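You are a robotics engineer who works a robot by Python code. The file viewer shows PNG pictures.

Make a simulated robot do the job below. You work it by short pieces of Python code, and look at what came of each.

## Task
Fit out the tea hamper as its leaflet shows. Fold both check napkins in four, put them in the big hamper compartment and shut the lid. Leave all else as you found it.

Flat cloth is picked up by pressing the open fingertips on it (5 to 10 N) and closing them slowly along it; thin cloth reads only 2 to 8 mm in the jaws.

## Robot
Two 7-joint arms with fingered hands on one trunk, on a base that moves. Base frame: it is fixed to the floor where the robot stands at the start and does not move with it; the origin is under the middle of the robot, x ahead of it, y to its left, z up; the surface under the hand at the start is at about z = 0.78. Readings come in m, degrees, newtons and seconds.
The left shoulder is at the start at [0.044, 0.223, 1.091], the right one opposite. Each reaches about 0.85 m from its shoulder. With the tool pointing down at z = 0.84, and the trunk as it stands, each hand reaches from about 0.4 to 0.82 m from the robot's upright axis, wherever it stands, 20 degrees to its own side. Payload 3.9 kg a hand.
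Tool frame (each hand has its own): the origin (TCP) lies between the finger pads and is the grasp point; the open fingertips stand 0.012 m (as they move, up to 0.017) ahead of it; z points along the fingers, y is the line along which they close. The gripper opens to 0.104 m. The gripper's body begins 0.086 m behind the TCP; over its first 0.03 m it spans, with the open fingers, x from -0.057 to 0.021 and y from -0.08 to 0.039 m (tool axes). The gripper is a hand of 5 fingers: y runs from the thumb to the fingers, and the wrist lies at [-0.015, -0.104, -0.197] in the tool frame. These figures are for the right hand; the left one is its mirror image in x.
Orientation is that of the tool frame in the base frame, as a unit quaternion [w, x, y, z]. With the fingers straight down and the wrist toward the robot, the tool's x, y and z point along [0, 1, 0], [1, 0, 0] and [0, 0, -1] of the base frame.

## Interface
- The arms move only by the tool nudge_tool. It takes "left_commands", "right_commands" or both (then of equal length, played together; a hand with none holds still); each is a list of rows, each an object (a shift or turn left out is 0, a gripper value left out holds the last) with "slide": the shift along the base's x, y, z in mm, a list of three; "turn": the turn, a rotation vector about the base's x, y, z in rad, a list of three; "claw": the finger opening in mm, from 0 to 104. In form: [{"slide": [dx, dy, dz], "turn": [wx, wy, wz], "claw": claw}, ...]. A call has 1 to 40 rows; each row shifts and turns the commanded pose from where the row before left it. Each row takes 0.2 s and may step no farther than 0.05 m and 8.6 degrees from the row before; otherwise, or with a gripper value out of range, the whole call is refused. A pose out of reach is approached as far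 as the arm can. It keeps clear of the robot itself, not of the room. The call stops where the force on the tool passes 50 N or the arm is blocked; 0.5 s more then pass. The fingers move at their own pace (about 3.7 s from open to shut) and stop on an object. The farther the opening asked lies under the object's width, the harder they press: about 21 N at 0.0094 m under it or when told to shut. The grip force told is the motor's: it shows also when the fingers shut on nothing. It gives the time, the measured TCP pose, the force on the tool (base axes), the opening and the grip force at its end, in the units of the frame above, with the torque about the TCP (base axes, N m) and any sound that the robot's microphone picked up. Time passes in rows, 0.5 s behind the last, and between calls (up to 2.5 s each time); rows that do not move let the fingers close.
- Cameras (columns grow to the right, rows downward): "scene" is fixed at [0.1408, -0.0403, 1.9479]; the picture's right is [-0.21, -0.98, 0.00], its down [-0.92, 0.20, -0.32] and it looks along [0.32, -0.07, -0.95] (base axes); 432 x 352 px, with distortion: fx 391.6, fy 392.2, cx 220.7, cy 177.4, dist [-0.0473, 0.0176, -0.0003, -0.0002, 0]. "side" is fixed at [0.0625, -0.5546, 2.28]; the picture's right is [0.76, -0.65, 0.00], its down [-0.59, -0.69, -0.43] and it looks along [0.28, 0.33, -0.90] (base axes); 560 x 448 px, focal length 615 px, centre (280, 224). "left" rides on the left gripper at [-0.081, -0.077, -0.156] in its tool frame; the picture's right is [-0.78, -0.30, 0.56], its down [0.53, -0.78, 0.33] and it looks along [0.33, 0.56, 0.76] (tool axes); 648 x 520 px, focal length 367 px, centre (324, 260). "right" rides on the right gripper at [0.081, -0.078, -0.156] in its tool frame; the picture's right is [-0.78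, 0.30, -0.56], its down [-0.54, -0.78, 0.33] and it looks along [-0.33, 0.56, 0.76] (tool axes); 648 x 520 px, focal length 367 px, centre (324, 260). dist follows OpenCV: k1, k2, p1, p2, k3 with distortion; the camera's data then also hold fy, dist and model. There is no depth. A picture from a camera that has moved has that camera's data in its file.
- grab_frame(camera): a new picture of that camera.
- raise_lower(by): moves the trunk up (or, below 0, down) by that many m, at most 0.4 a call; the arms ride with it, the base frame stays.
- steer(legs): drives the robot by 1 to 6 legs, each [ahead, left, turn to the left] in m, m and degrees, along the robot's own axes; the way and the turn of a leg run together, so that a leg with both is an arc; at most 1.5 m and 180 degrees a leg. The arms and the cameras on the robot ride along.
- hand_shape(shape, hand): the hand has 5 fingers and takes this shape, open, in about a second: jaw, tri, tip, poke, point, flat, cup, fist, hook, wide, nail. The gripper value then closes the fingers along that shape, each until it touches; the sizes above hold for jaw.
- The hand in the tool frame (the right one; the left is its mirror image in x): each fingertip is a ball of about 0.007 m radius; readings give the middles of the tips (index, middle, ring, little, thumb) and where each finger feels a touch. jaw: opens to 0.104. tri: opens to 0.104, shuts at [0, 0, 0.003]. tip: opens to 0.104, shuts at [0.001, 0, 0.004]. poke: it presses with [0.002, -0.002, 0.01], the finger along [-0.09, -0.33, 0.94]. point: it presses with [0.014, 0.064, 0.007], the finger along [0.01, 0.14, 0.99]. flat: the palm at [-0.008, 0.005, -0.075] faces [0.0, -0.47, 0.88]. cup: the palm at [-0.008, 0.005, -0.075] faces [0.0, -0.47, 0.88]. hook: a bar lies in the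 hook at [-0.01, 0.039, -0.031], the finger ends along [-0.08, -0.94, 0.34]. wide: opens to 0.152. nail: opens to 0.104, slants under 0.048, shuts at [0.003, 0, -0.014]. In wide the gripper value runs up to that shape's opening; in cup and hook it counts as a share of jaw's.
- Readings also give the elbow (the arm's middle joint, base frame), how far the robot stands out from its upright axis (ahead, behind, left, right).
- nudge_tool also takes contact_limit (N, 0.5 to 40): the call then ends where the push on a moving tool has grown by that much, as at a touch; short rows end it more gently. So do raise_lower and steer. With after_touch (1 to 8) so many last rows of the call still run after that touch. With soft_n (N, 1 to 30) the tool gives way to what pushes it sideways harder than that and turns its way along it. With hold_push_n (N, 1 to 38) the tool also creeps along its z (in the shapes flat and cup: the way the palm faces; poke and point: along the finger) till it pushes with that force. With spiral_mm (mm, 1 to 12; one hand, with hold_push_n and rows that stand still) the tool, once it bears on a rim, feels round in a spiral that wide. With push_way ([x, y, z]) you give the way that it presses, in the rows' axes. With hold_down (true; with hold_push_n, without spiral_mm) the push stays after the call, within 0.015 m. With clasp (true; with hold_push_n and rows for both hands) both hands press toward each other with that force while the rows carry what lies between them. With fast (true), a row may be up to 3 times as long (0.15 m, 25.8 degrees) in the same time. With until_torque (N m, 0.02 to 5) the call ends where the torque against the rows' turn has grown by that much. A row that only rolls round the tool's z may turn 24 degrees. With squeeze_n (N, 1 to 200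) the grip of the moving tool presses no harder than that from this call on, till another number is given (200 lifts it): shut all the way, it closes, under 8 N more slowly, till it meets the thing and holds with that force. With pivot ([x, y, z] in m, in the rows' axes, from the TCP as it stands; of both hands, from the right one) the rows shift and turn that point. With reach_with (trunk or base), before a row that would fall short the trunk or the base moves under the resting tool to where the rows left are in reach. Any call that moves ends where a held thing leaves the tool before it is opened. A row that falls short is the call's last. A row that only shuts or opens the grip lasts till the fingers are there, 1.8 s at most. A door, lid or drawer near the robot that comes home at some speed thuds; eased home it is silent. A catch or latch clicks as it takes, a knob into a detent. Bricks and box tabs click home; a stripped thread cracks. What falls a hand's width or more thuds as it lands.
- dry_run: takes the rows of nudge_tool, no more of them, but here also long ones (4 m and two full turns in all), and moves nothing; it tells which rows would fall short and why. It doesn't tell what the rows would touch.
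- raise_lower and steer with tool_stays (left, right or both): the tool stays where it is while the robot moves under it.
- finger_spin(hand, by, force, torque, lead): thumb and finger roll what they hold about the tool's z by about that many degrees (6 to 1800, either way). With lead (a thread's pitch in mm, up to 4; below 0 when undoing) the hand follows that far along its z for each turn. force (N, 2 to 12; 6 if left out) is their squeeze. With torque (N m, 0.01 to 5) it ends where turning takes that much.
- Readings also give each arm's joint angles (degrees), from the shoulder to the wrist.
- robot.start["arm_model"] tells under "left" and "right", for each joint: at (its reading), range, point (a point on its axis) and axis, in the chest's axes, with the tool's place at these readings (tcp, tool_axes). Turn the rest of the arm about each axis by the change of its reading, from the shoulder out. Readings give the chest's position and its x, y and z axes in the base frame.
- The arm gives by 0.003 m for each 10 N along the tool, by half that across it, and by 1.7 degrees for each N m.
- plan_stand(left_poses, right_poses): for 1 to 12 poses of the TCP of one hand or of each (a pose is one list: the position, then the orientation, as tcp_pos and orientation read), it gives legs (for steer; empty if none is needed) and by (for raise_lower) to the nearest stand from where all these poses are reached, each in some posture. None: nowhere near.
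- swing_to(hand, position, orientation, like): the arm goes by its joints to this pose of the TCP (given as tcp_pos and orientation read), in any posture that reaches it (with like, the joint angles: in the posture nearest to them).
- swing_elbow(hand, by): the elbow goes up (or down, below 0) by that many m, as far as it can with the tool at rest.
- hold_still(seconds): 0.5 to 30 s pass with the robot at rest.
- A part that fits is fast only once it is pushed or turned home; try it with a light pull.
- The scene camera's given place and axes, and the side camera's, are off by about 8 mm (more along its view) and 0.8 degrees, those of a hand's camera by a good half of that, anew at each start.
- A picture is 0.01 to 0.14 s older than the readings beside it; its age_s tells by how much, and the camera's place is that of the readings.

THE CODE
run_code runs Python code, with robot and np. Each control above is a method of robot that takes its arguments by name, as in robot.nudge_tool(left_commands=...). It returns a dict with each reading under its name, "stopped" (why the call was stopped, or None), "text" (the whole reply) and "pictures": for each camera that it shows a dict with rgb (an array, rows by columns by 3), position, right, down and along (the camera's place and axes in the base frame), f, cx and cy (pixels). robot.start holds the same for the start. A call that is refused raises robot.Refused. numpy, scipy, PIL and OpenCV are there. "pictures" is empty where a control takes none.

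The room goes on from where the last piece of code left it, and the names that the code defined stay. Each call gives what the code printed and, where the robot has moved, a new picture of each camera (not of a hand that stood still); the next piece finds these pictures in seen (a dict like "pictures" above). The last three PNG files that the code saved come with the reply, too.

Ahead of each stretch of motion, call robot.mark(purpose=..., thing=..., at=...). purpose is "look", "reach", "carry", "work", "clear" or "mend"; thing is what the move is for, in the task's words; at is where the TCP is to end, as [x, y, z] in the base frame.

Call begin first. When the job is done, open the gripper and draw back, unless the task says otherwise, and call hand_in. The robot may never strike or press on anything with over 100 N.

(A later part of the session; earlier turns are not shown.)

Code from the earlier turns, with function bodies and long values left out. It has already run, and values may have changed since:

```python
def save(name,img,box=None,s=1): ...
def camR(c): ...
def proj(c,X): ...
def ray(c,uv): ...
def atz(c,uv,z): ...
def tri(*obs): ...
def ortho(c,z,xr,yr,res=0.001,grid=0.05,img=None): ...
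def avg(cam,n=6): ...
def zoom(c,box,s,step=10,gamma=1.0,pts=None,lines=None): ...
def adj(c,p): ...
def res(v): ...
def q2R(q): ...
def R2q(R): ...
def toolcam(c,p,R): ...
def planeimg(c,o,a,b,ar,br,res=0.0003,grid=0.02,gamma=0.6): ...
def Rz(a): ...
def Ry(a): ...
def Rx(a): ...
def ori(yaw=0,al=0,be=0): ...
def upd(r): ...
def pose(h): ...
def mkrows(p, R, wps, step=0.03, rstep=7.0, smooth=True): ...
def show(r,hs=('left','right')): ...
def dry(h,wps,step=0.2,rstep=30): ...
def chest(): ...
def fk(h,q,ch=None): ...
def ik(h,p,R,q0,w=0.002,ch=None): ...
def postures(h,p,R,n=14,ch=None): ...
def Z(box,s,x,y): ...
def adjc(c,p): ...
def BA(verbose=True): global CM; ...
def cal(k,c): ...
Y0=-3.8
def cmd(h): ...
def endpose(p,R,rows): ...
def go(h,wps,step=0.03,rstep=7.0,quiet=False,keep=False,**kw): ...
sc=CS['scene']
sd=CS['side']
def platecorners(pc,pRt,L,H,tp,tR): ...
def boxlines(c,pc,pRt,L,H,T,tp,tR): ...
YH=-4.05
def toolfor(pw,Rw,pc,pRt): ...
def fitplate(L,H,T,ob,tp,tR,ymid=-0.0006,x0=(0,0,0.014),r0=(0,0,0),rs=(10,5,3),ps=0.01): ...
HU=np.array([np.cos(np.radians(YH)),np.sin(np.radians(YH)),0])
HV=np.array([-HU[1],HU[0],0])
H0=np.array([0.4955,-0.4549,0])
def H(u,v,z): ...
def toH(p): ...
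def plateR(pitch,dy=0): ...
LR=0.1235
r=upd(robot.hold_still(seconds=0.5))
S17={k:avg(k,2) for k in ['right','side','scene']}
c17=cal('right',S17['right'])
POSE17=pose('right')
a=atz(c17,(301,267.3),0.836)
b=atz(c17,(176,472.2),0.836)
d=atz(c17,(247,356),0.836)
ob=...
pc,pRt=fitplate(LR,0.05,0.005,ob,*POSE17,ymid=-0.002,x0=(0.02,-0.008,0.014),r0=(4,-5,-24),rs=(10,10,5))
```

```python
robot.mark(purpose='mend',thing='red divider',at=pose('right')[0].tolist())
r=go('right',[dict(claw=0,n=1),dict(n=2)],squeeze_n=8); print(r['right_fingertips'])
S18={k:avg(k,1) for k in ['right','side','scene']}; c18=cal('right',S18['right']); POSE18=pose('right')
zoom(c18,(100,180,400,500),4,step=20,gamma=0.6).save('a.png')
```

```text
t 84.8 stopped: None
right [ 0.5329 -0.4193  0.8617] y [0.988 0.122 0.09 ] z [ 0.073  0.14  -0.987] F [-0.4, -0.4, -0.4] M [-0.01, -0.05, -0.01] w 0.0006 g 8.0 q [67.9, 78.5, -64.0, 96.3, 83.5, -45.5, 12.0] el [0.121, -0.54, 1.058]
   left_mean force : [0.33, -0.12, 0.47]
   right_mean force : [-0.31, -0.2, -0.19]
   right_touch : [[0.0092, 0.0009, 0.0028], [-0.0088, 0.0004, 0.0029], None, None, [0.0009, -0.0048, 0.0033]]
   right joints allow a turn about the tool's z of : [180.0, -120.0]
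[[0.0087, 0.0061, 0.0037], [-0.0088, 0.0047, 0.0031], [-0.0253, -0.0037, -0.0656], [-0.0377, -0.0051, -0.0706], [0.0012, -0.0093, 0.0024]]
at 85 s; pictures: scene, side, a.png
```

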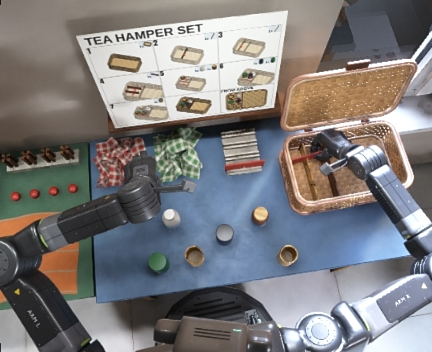

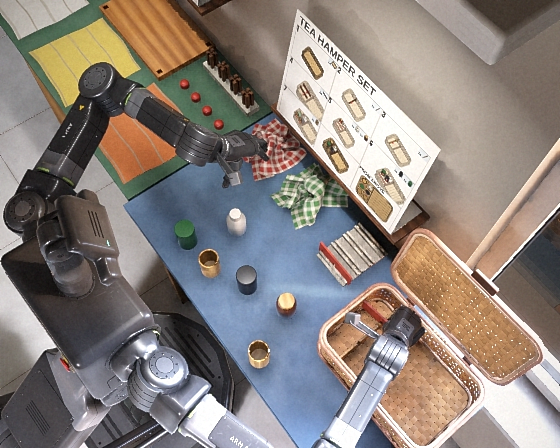

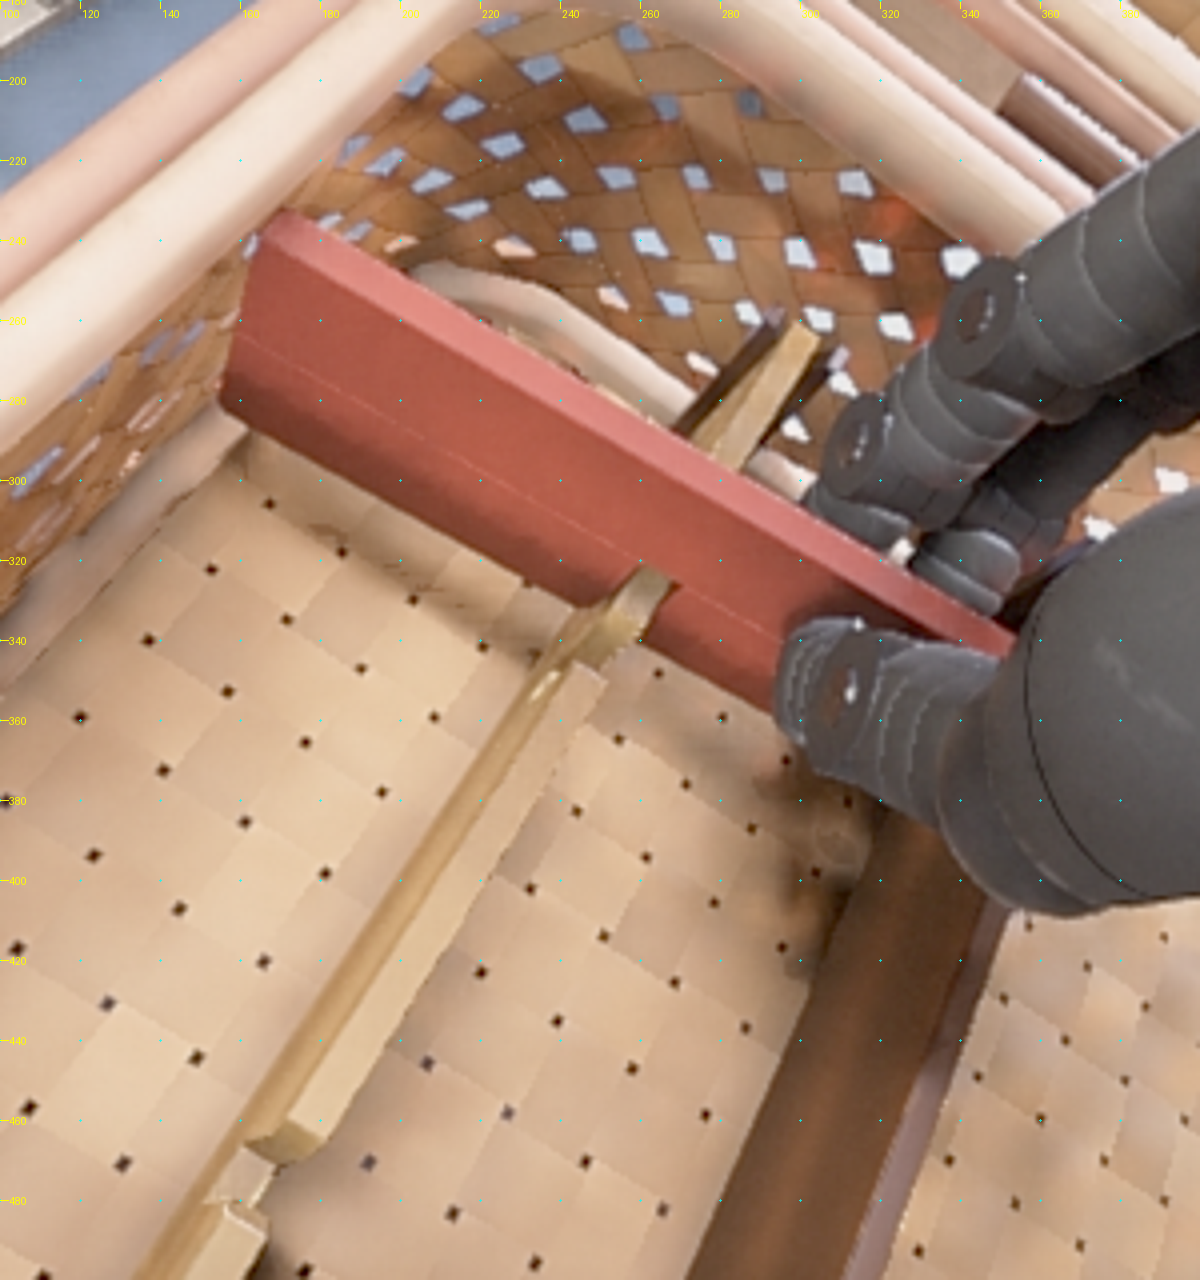

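```python
pts=np.array([atz(c18,u,0.836) for u in [(301.8,263.3),(256.3,335.5),(247.5,348),(177,462),(161.3,485)]]); print(pts)
sl=np.polyfit(pts[:,0],pts[:,1],1); print(np.degrees(np.arctan(sl[0])))
dk=np.array([atz(c18,u,0.836) for u in [(100+1000/4,180+925/4),(100+865/4,180+1275/4)]]); print(dk,np.degrees(np.arctan2(*(dk[0]-dk[1])[[1,0]])))
ob=[(c18,(1,0,-1),(168,235.5),0.8),(c18,(1,-1,1),(154.3,282),0.8),(c18,(0,-1,0),(265,323.3),1.2)]
pc,pRt=fitplate(LR,0.05,0.005,ob,*POSE18,ymid=-0.002,x0=(0.024,0,0.016),r0=(4,-8,2),rs=(5,10,3))
print(platecorners(pc,pRt,LR,0.05,*POSE18))
zoom(c18,(100,180,400,500),4,step=20,gamma=0.6,lines=boxlines(c18,pc,pRt,LR,0.05,0.005,*POSE18)).save('a.png')
zoom(S18['side'],(310,270,440,380),9,lines=boxlines(sd,pc,pRt,LR,0.05,0.005,*POSE18)).save('b.png')
zoom(S18['scene'],(275,120,365,215),10,lines=boxlines(sc,pc,pRt,LR,0.05,0.005,*POSE18)).save('c.png')
```

```text
[[ 0.5837 -0.396   0.836 ]
 [ 0.5246 -0.3942  0.836 ]
 [ 0.516  -0.3936  0.836 ]
 [ 0.4572 -0.3924  0.836 ]
 [ 0.4478 -0.3917  0.836 ]]
-1.708762191436996
[[ 0.517  -0.461   0.836 ]
 [ 0.4715 -0.4585  0.836 ]] -3.1523590254860565
centre(tool) [ 0.023  -0.0006  0.0194] rot [ 1.46 -7.78  3.66] res [-0.2 -0.2 -0.  -0.1  0.3  0.9 -0.5]
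[[ 0.5254 -0.3325  0.8704]
 [ 0.5284 -0.3323  0.8205]
 [ 0.536  -0.4556  0.8206]
 [ 0.5329 -0.4557  0.8705]]
at 85 s; pictures: a.png, b.png, c.png
```

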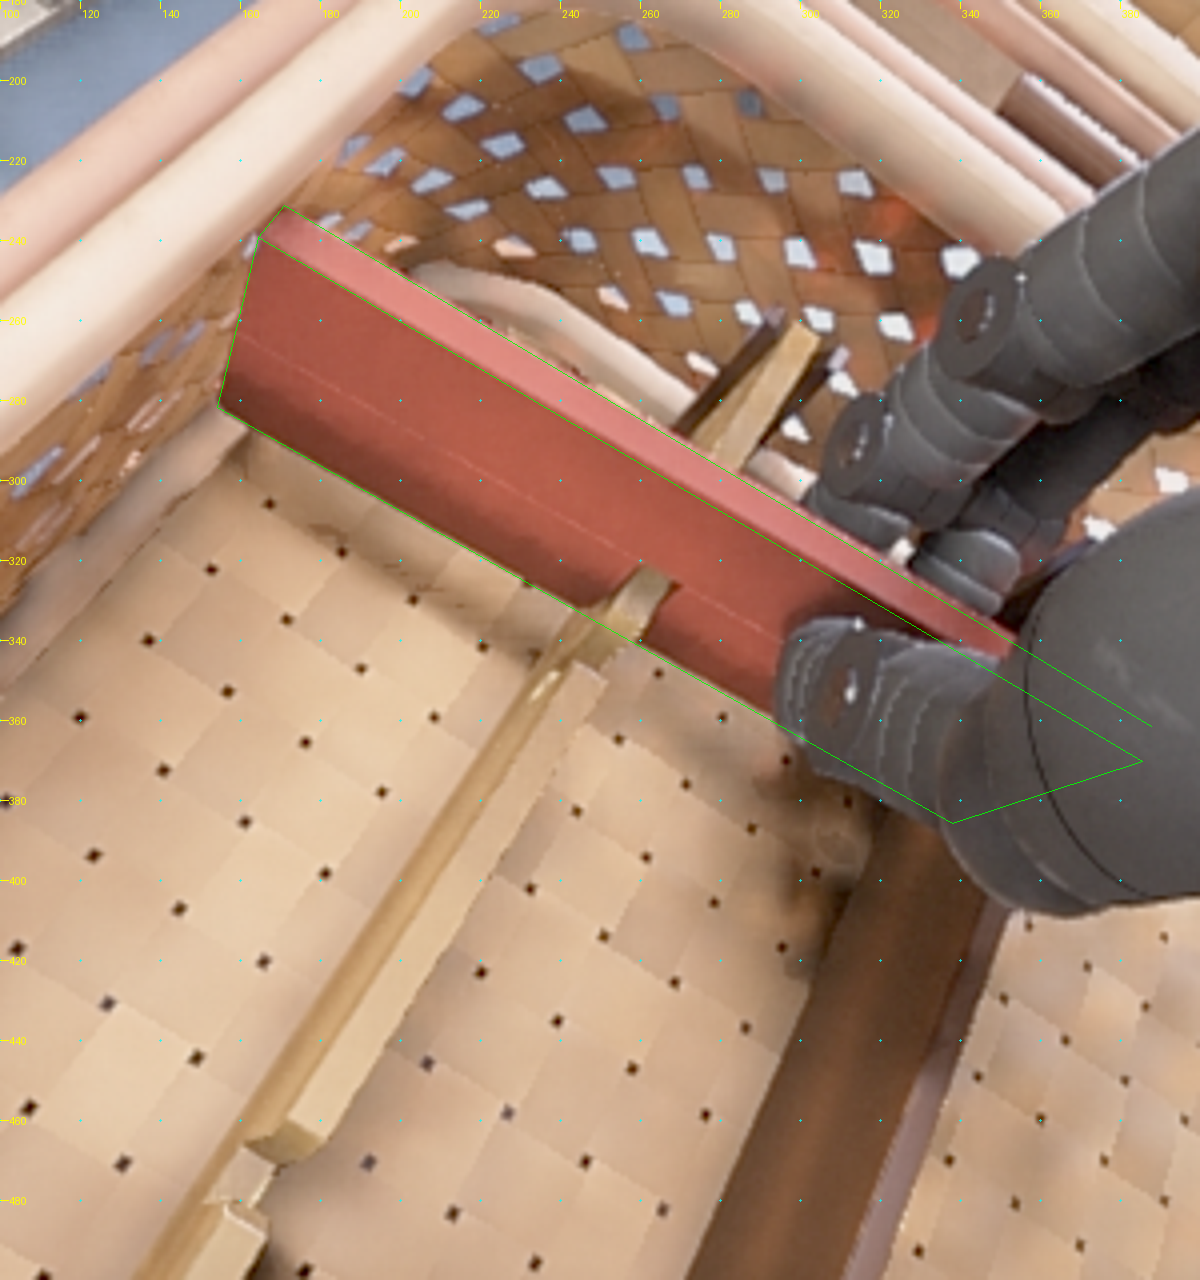

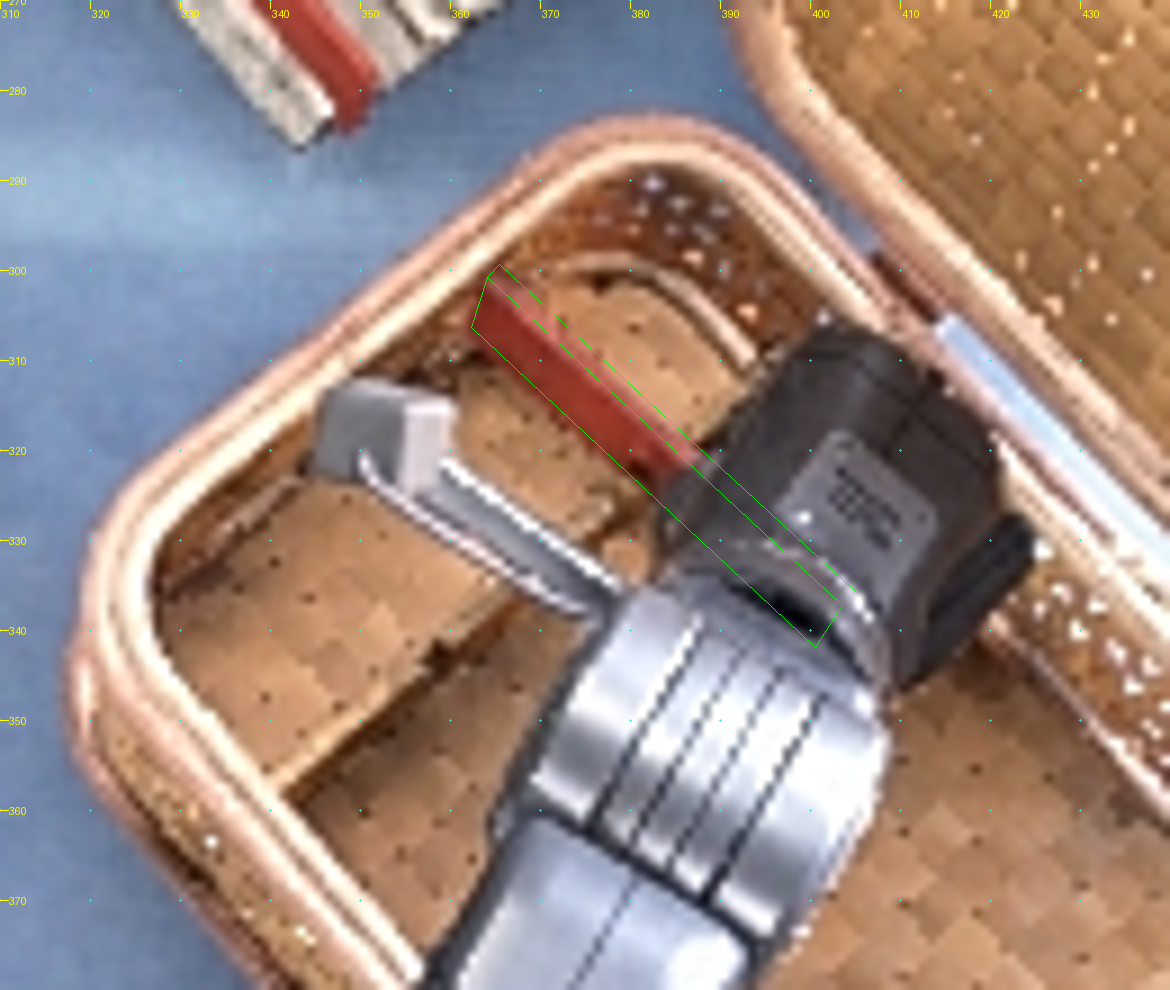

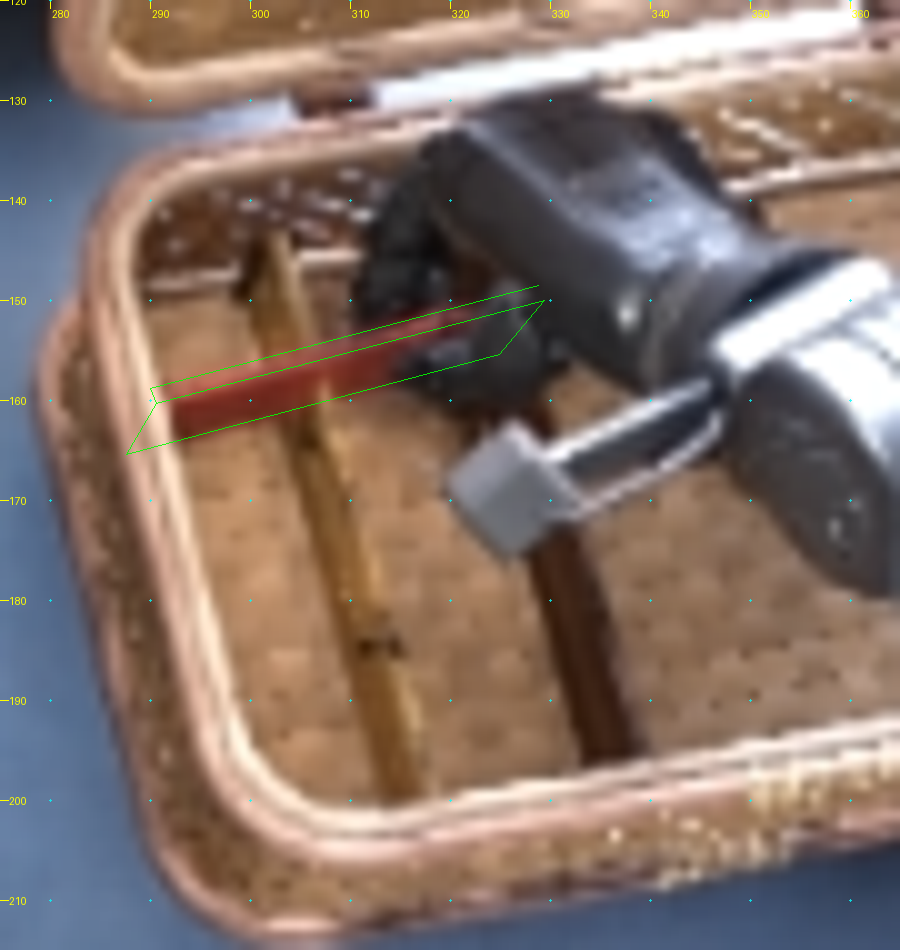

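```python
def setH(x,y,yaw):
    global YH,HU,HV,H0
    YH=yaw; HU=np.array([np.cos(np.radians(YH)),np.sin(np.radians(YH)),0]);HV=np.array([-HU[1],HU[0],0]); H0=np.array([x,y,0.])
setH(0.4844,-0.4588,-1.8)
robot.mark(purpose='carry',thing='red divider',at=H(0.034,0.042,0.828).tolist())
wps=[]
for z,n in [(0.847,3),(0.826,4)]:
    p,R=toolfor((0.5203,-0.394,z),ori(YH),pc,pRt); wps.append(dict(p=p,R=R,n=n))
r=go('right',wps,contact_limit=3.5)
c=cal('right',avg('right',1)); P_=pose('right')
print([toH(x).round(4) for x in platecorners(pc,pRt,LR,0.05,*P_)])
zoom(c,(100,180,400,500),4,step=20,gamma=0.6,lines=boxlines(c,pc,pRt,LR,0.05,0.005,*P_)).save('a.png')
```

```text
t 86.6 stopped: None
right [ 0.5206 -0.4191  0.8423] y [0.999 0.033 0.029] z [ 0.024  0.137 -0.99 ] F [-0.4, -0.4, -0.2] M [-0.02, -0.06, -0.03] w 0.0 g 7.7 q [66.5, 78.8, -65.0, 98.6, 77.5, -47.1, 22.0] el [0.118, -0.541, 1.057]
   right_touch : [[0.0098, 0.0013, 0.0036], [-0.0076, 0.0, 0.0035], None, None, [0.0007, -0.0048, 0.0027]]
   right joints allow a turn about the tool's z of : [170.0, -120.0]
[array([0.033 , 0.1279, 0.8514]), array([0.033 , 0.128 , 0.8014]), array([0.0334, 0.0045, 0.8011]), array([0.0334, 0.0044, 0.8511])]
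at 87 s; pictures: scene, right, side, a.png
```

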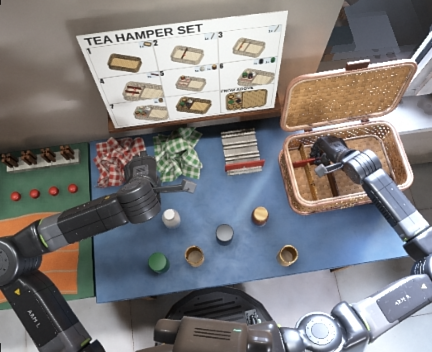

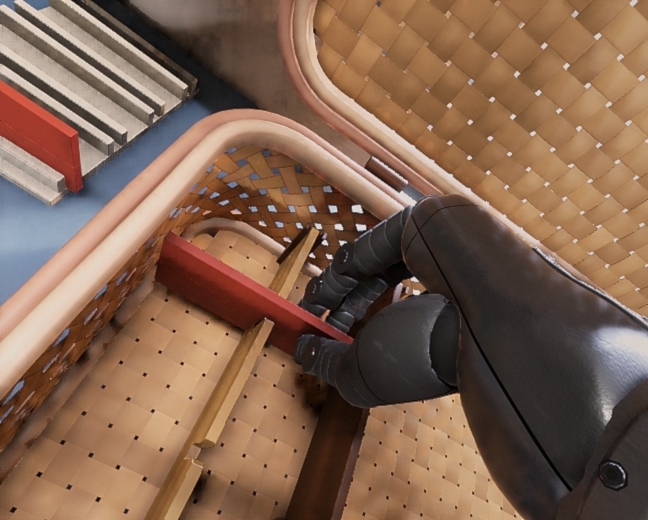

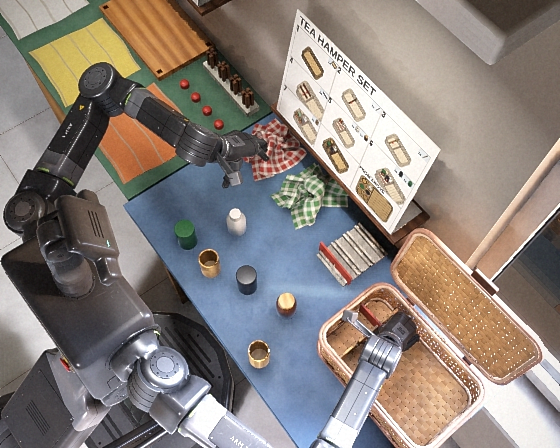

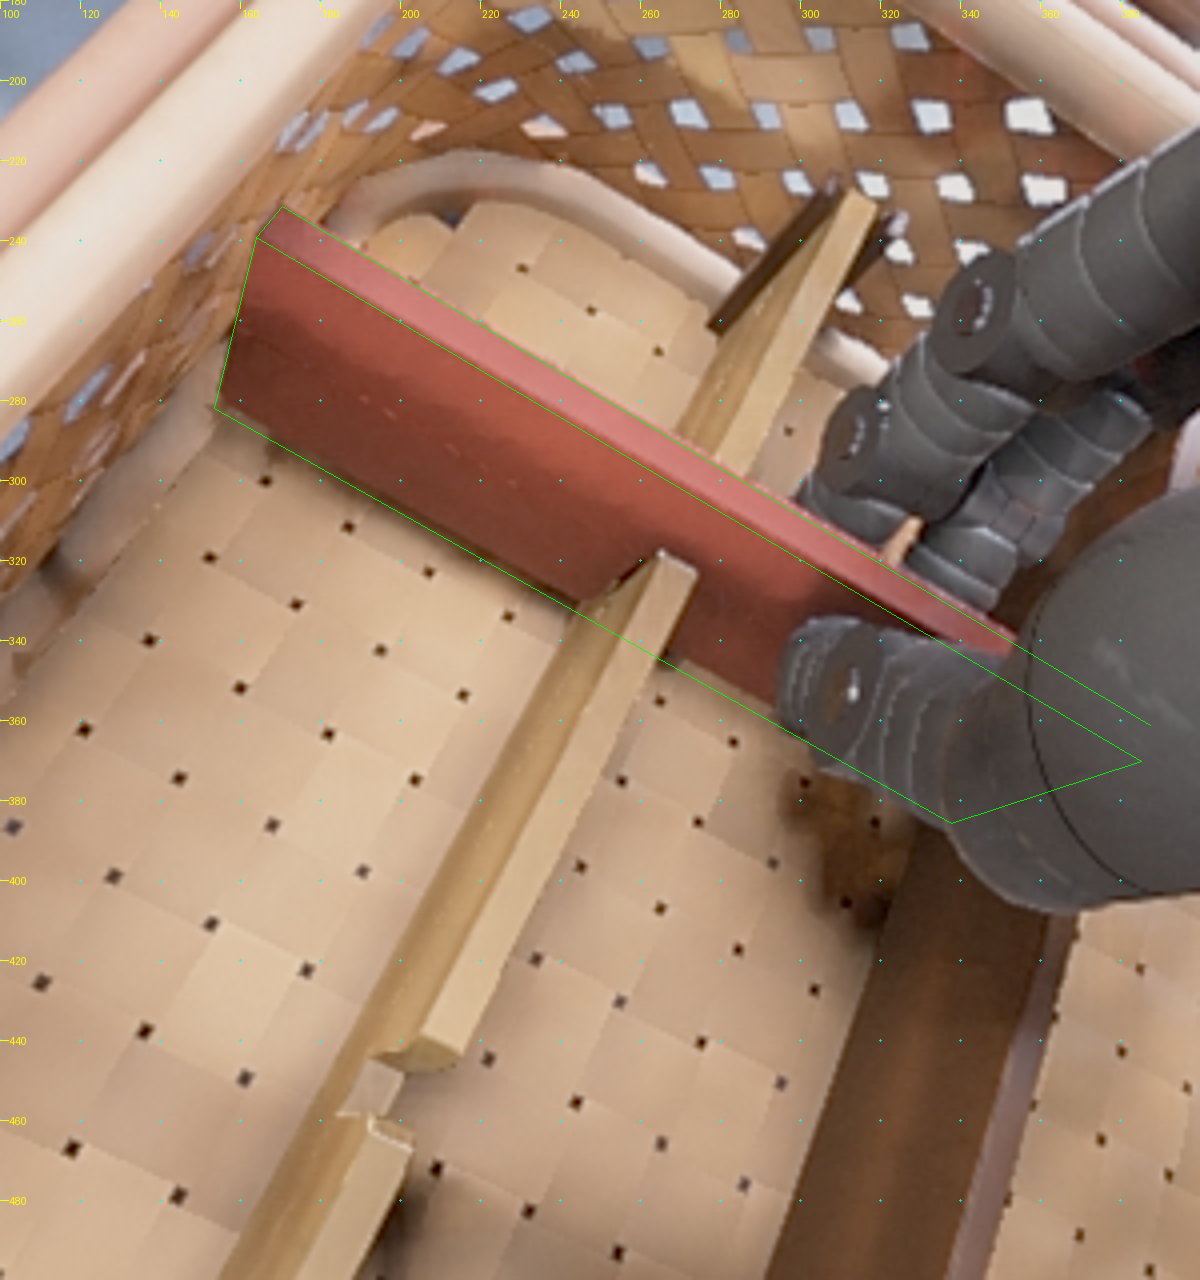

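```python
p,R=cmd('right')
r=go('right',[dict(p=p+[0,0,-0.019],n=4)],contact_limit=4)
c=cal('right',avg('right',1)); P_=pose('right')
print([toH(x).round(4) for x in platecorners(pc,pRt,LR,0.05,*P_)])
zoom(c,(100,180,400,500),4,step=20,gamma=0.6,lines=boxlines(c,pc,pRt,LR,0.05,0.005,*P_)).save('a.png')
```

```text
t 88.3 stopped: stopped in row 4 (right hand): the force on the tool changed by as much as was asked; the commanded pose now lies on the row's line, as far along as the tool got
right [ 0.521  -0.4186  0.8266] y [0.999 0.033 0.031] z [ 0.026  0.139 -0.99 ] F [-0.4, 0.2, 2.0] M [-0.03, -0.02, -0.04] w 0.0003 g 8.0 q [69.0, 78.6, -70.6, 98.0, 77.1, -43.9, 22.5] el [0.12, -0.54, 1.057]
   right_touch : [[0.0088, 0.0015, 0.0031], [-0.0098, 0.0007, 0.0041], None, None, [-0.0005, -0.0038, 0.003]]
   right joints allow a turn about the tool's z of : [170.0, -130.0]
   stopped in row 4 (right hand) : the force on the tool changed by as much as was asked; the commanded pose now lies on the row's line, as far along as the tool got
[array([0.0334, 0.1284, 0.8358]), array([0.0335, 0.1286, 0.7858]), array([0.0338, 0.0051, 0.7854]), array([0.0338, 0.0049, 0.8354])]
at 88 s; pictures: scene, right, side, a.png
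```

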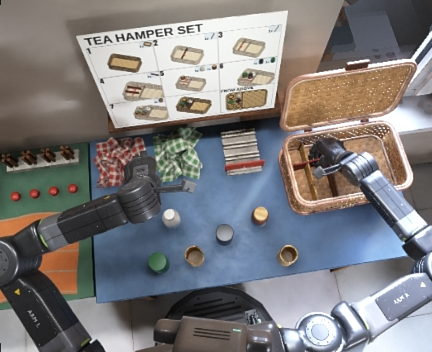

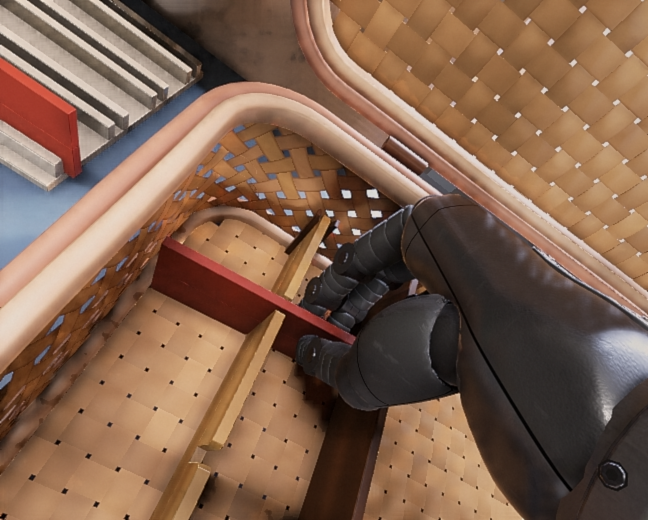

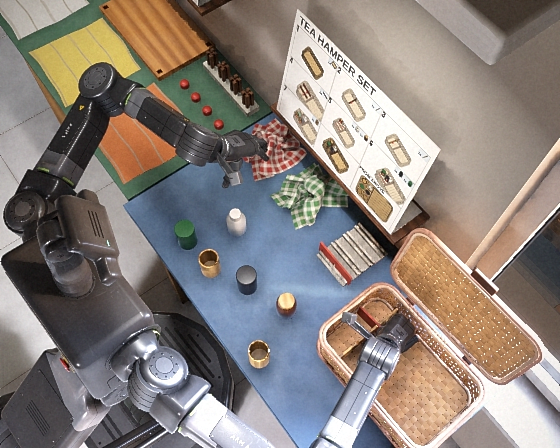

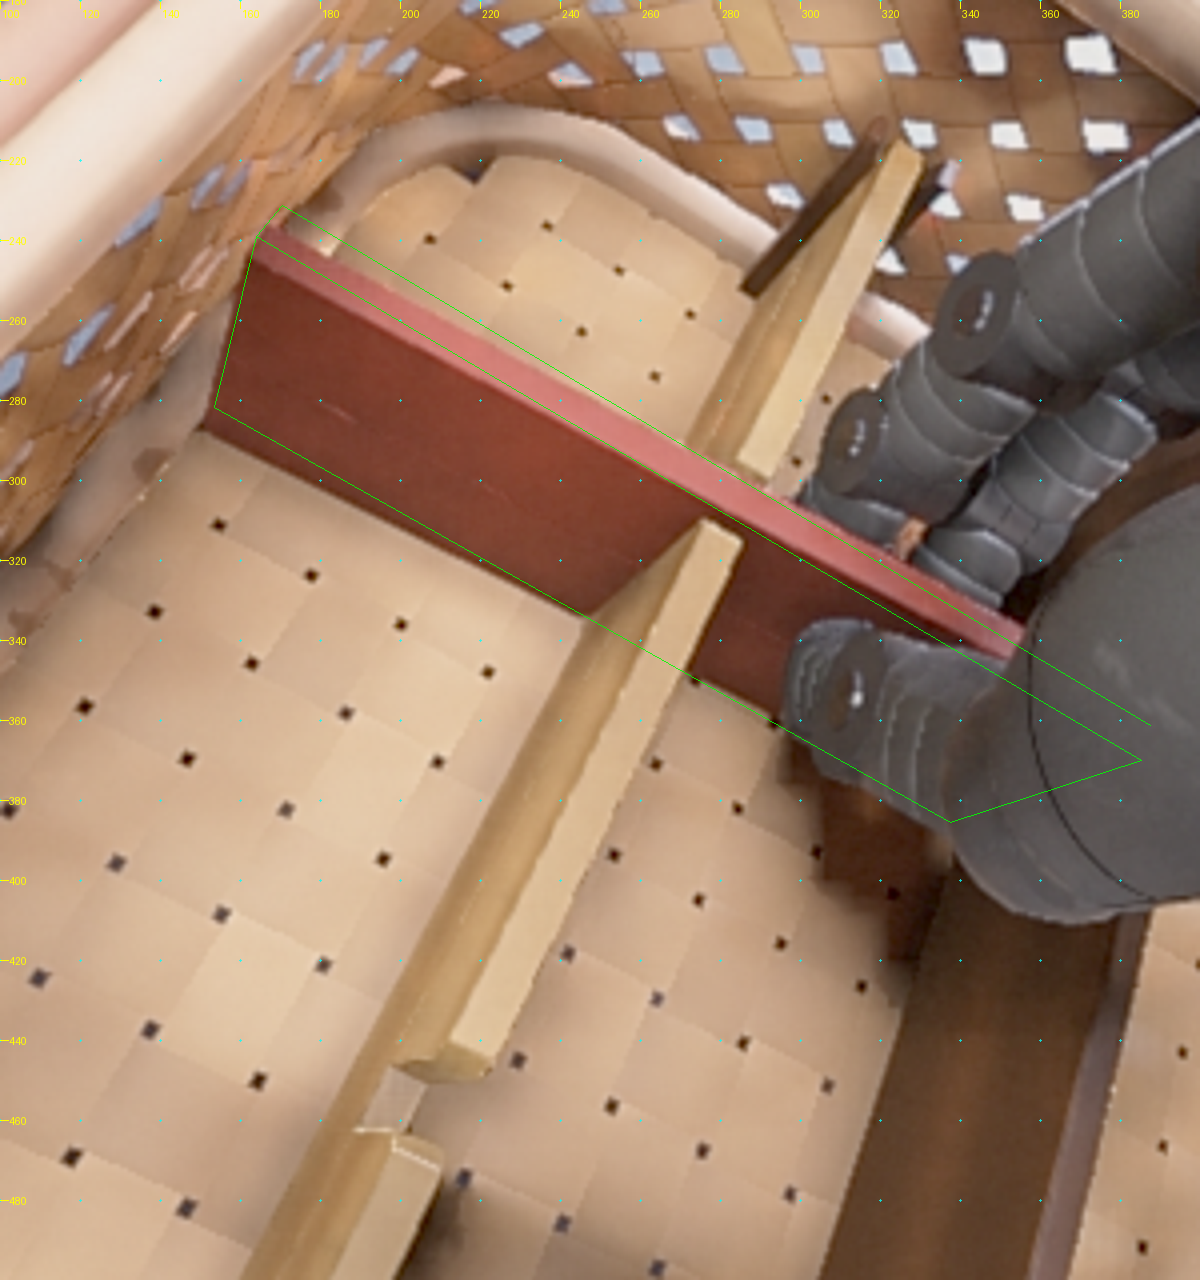

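```python
fn=(atz(c,(218,442.5),0.836)+atz(c,(205,468.8),0.836))/2; be=atz(c,(326.5,217.5),0.836); print(fn,be,np.degrees(np.arctan2(*(be-fn)[[1,0]])))
robot.mark(purpose='clear',thing='red divider',at=[0.52,-0.42,0.92])
p,R=cmd('right')
r=go('right',[dict(claw=24,n=1)],quiet=True)
robot.mark(purpose='reach',thing='red divider',at=[0.5555,-0.2295,0.824])
r=go('right',[dict(p=p+[0,-0.002,0.02],n=1),dict(p=(0.518,-0.42,0.895),R=ori(0,2,4),n=3),dict(p=(0.52,-0.385,0.92),R=ori(-2,2),n=2),dict(p=(0.535,-0.29,0.915),R=ori(Y0,2),n=3),dict(p=(0.552,-0.237,0.875),n=3),dict(p=(0.5555,-0.2295,0.848),n=2)],quiet=True)
r=go('right',[dict(p=(0.5555,-0.2295,0.824),n=3)],contact_limit=6)
assert not r['stopped']
r=go('right',[dict(claw=0,n=1)],squeeze_n=8)
if r['right_grasp_force']<5: r=go('right',[dict(n=3)])
assert r['right_grasp_force']>5 and r['right_touch'][0] and r['right_touch'][4]
pt=np.array([fn[0],fn[1],0.934])-0.031*HV
robot.mark(purpose='carry',thing='red divider',at=[pt[0],pt[1]+0.005,0.825])
r=go('right',[dict(p=(0.5555,-0.2295,0.842),n=2),dict(p=(0.55,-0.2295,0.885),n=2),dict(p=(0.53,-0.245,0.928),n=2),dict(p=(0.50,-0.30,0.94),R=ori(YH,2),n=2),dict(p=pt+[0.005,0.02,0.005],n=4),dict(p=pt,n=2)])
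S19={k:avg(k,3) for k in ['right','side','scene']}; c19=cal('right',S19['right']); POSE19=pose('right')
zoom(c19,(100,180,460,480),3.8,step=20,gamma=0.7).save('a.png')
zoom(S19['side'],(310,280,420,390),9).save('b.png')
zoom(S19['scene'],(275,120,365,215),10).save('c.png')
```

```text
[ 0.4514 -0.3915  0.836 ] [ 0.5824 -0.3946  0.836 ] -1.357178481875563
t 94.6 stopped: None
right [ 0.5551 -0.2298  0.8239] y [ 0.997 -0.066  0.037] z [ 0.037 -0.001 -0.999] F [-0.1, -0.2, 0.1] M [0.03, -0.01, 0.01] w 0.0231 g 0.1 q [70.9, 51.2, -69.7, 107.9, 41.2, -73.7, 60.7] el [0.245, -0.467, 1.001]
   right joints allow a turn about the tool's z of : [130.0, -200.0]
t 96.4 stopped: None
right [ 0.5551 -0.2293  0.8235] y [ 0.997 -0.066  0.037] z [ 0.037 -0.001 -0.999] F [-0.1, -0.3, 0.1] M [0.05, -0.02, 0.03] w 0.0001 g 8.1 q [70.9, 51.1, -69.7, 107.9, 41.1, -73.7, 60.7] el [0.245, -0.466, 1.0]
   left_mean force : [0.0, 0.11, 0.72]
   right_mean force : [-0.19, -0.3, 0.25]
   right_touch : [[0.0091, 0.0017, 0.0045], [-0.0092, 0.0014, 0.0042], None, None, [-0.0005, -0.0036, 0.0027]]
   right joints allow a turn about the tool's z of : [130.0, -200.0]
t 99.6 stopped: None
right [ 0.4498 -0.423   0.934 ] y [ 0.998 -0.038  0.041] z [ 0.041  0.001 -0.999] F [-0.3, -0.1, -0.4] M [0.02, -0.05, 0.0] w 0.0004 g 8.5 q [71.9, 90.9, -58.1, 117.6, 73.2, -62.1, 33.3] el [0.059, -0.551, 1.095]
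   right_touch : [[0.0087, 0.0025, 0.0036], [-0.009, 0.0028, 0.0042], None, None, [-0.0003, -0.0035, 0.0029]]
   right joints allow a turn about the tool's z of : [140.0, -190.0]
at 100 s; pictures: scene, right, side, a.png, b.png, c.png
```

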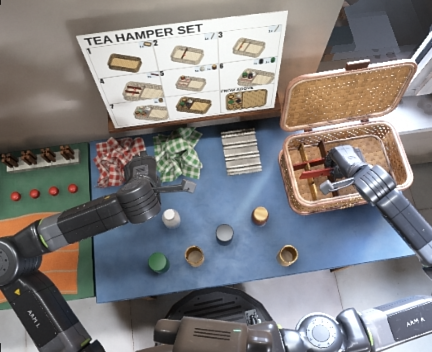

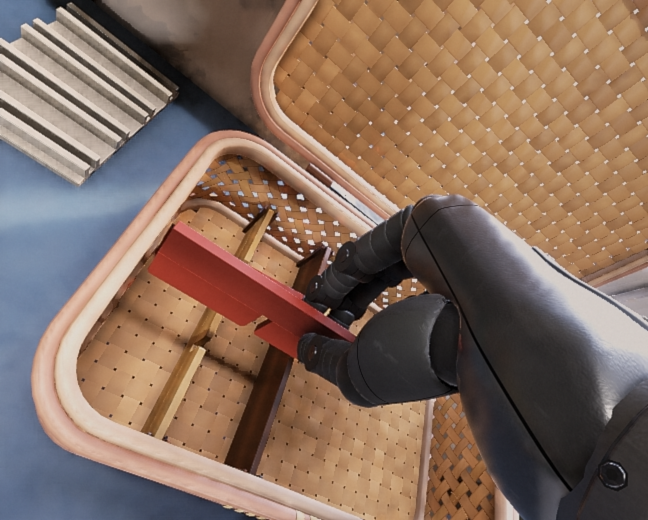

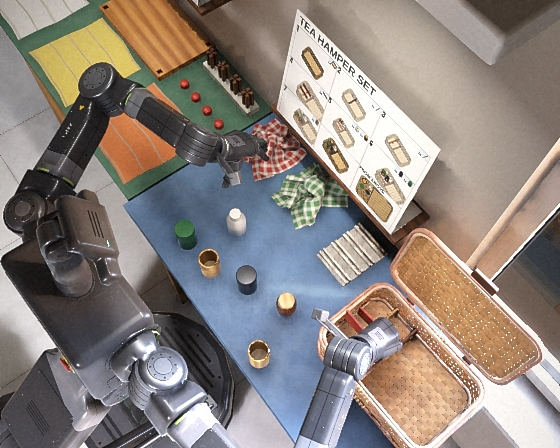

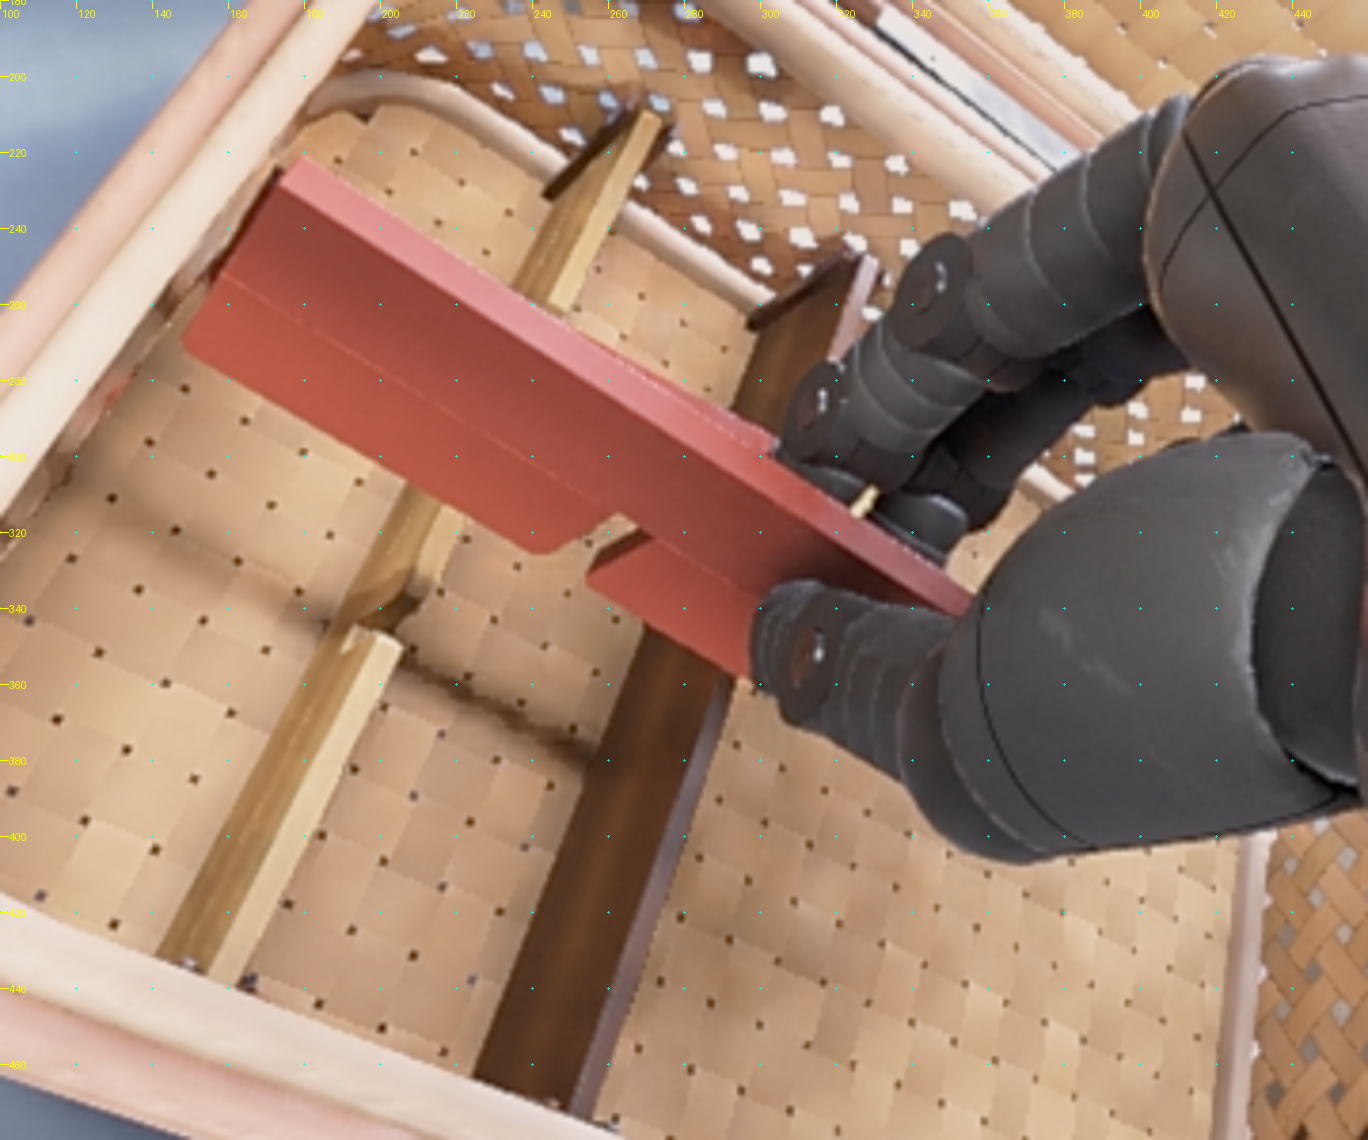

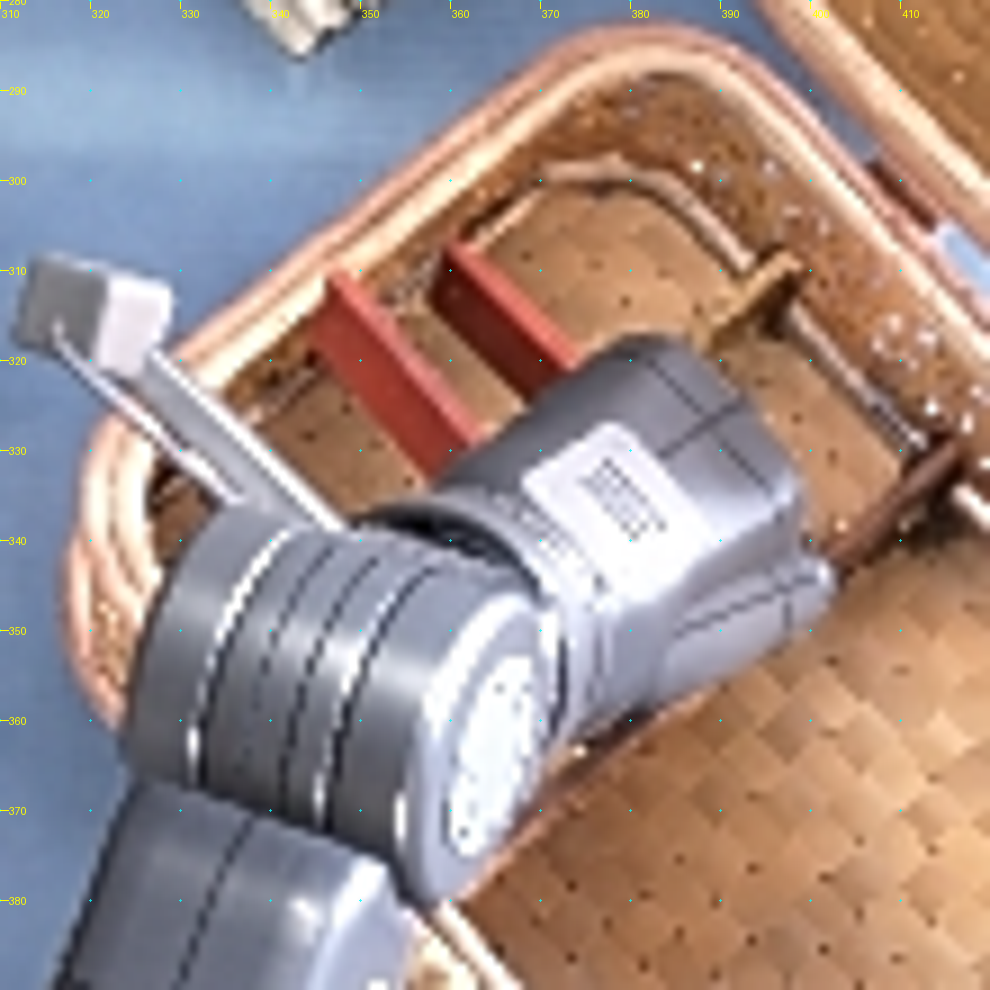

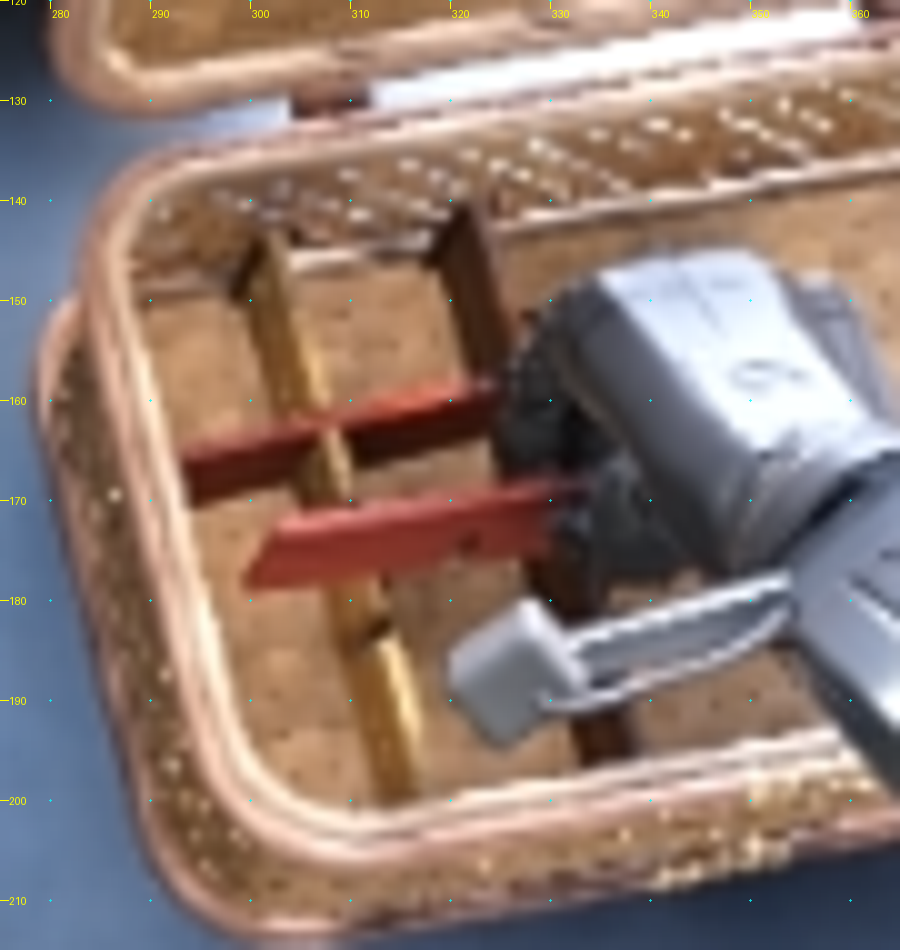

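```python
b=(100,180);s=3.8
ob=[(c19,(1,0,-1),Z(b,s,289,171),0.8),(c19,(1,-1,1),Z(b,s,180,349),0.8),(c19,(0,-1,0),Z(b,s,635,525),1.0),(c19,(0,-1,1),Z(b,s,563,571),1.5),
(sc,(1,0,-1),(302.6,171.8),0.8),(sc,(1,-1,1),(299.3,179),0.8),(sd,(1,0,-1),(347,310.3),0.6),(sd,(1,-1,1),(343.8,317),0.8)]
pc,pRt=fitplate(LR,0.05,0.005,ob,*POSE19,ymid=-0.0005,x0=(0.025,0,0.014),rs=(10,10,10))
print(platecorners(pc,pRt,LR,0.05,*POSE19))
pts=np.array([atz(c19,Z(b,s,*u),0.836) for u in [(650,117),(422,590),(386,641),(222,978)]]); print(pts)
dk=np.array([atz(c19,Z(b,s,*u),0.836) for u in [(867,260),(724,700),(584,1108)]]); print(dk)
sl=np.polyfit(pts[:,0],pts[:,1],1); sk=np.polyfit(dk[:,0],dk[:,1],1); print(np.degrees(np.arctan([sl[0],sk[0]])))
nx=(pts[1,0]+pts[2,0])/2; ny=np.polyval(sl,nx); print(nx,ny,np.polyval(sk,nx))
```

```text
centre(tool) [0.0249 0.0001 0.0132] rot [ 2.67 -0.27  1.58] res [-0.7 -0.1 -0.5 -0.6  0.7  1.1 -0.2  0.1  0.6  0.8  0.8  0.3  1.7 -0.3  1.3  0.5 -0.6]
[[ 0.4556 -0.3365  0.9458]
 [ 0.4553 -0.3366  0.8958]
 [ 0.4472 -0.4598  0.896 ]
 [ 0.4475 -0.4597  0.946 ]]
[[ 0.5816 -0.3951  0.836 ]
 [ 0.4576 -0.3932  0.836 ]
 [ 0.4466 -0.3912  0.836 ]
 [ 0.3898 -0.3903  0.836 ]]
[[ 0.5812 -0.46    0.836 ]
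 [ 0.4639 -0.4582  0.836 ]
 [ 0.3892 -0.4558  0.836 ]]
[-1.4472 -1.2358]
0.45212038567814017 -0.3920236925132937 -0.4574634398552397
at 100 s; pictures: none, as the robot has not moved
```

```python
setH(0.4843,-0.4583,-1.4)
wps=[]
for dv,z,n in [(-0.005,0.912,2),(-0.004,0.893,2),(-0.0012,0.868,3),(-0.0006,0.858,2),(-0.0003,0.843,2)]:
    p,R=toolfor(np.array((0.452,-0.392,z))+dv*HV,ori(YH),pc,pRt); wps.append(dict(p=p,R=R,n=n))
r=go('right',wps,contact_limit=3.5)
c=cal('right',avg('right',1)); P_=pose('right')
print([toH(x).round(4) for x in platecorners(pc,pRt,LR,0.05,*P_)])
zoom(c,(100,180,400,500),4,step=20,gamma=0.6,lines=boxlines(c,pc,pRt,LR,0.05,0.005,*P_)).save('a.png')
```

```text
t 103.2 stopped: None
right [ 0.4509 -0.418   0.8561] y [0.999 0.    0.048] z [ 0.048  0.    -0.999] F [-0.3, -0.3, -0.2] M [0.04, -0.04, 0.01] w 0.0003 g 7.9 q [63.5, 90.7, -64.9, 117.6, 63.4, -48.4, 37.3] el [0.06, -0.551, 1.09]
   right_touch : [[0.0078, 0.0028, 0.0043], [-0.0077, 0.0013, 0.0046], None, None, [0.0003, -0.0032, 0.0032]]
   right joints allow a turn about the tool's z of : [140.0, -190.0]
[array([-0.0341,  0.1262,  0.8677]), array([-0.034 ,  0.126 ,  0.8177]), array([-0.0344,  0.0025,  0.8182]), array([-0.0345,  0.0027,  0.8682])]
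at 103 s; pictures: scene, right, side, a.png
```

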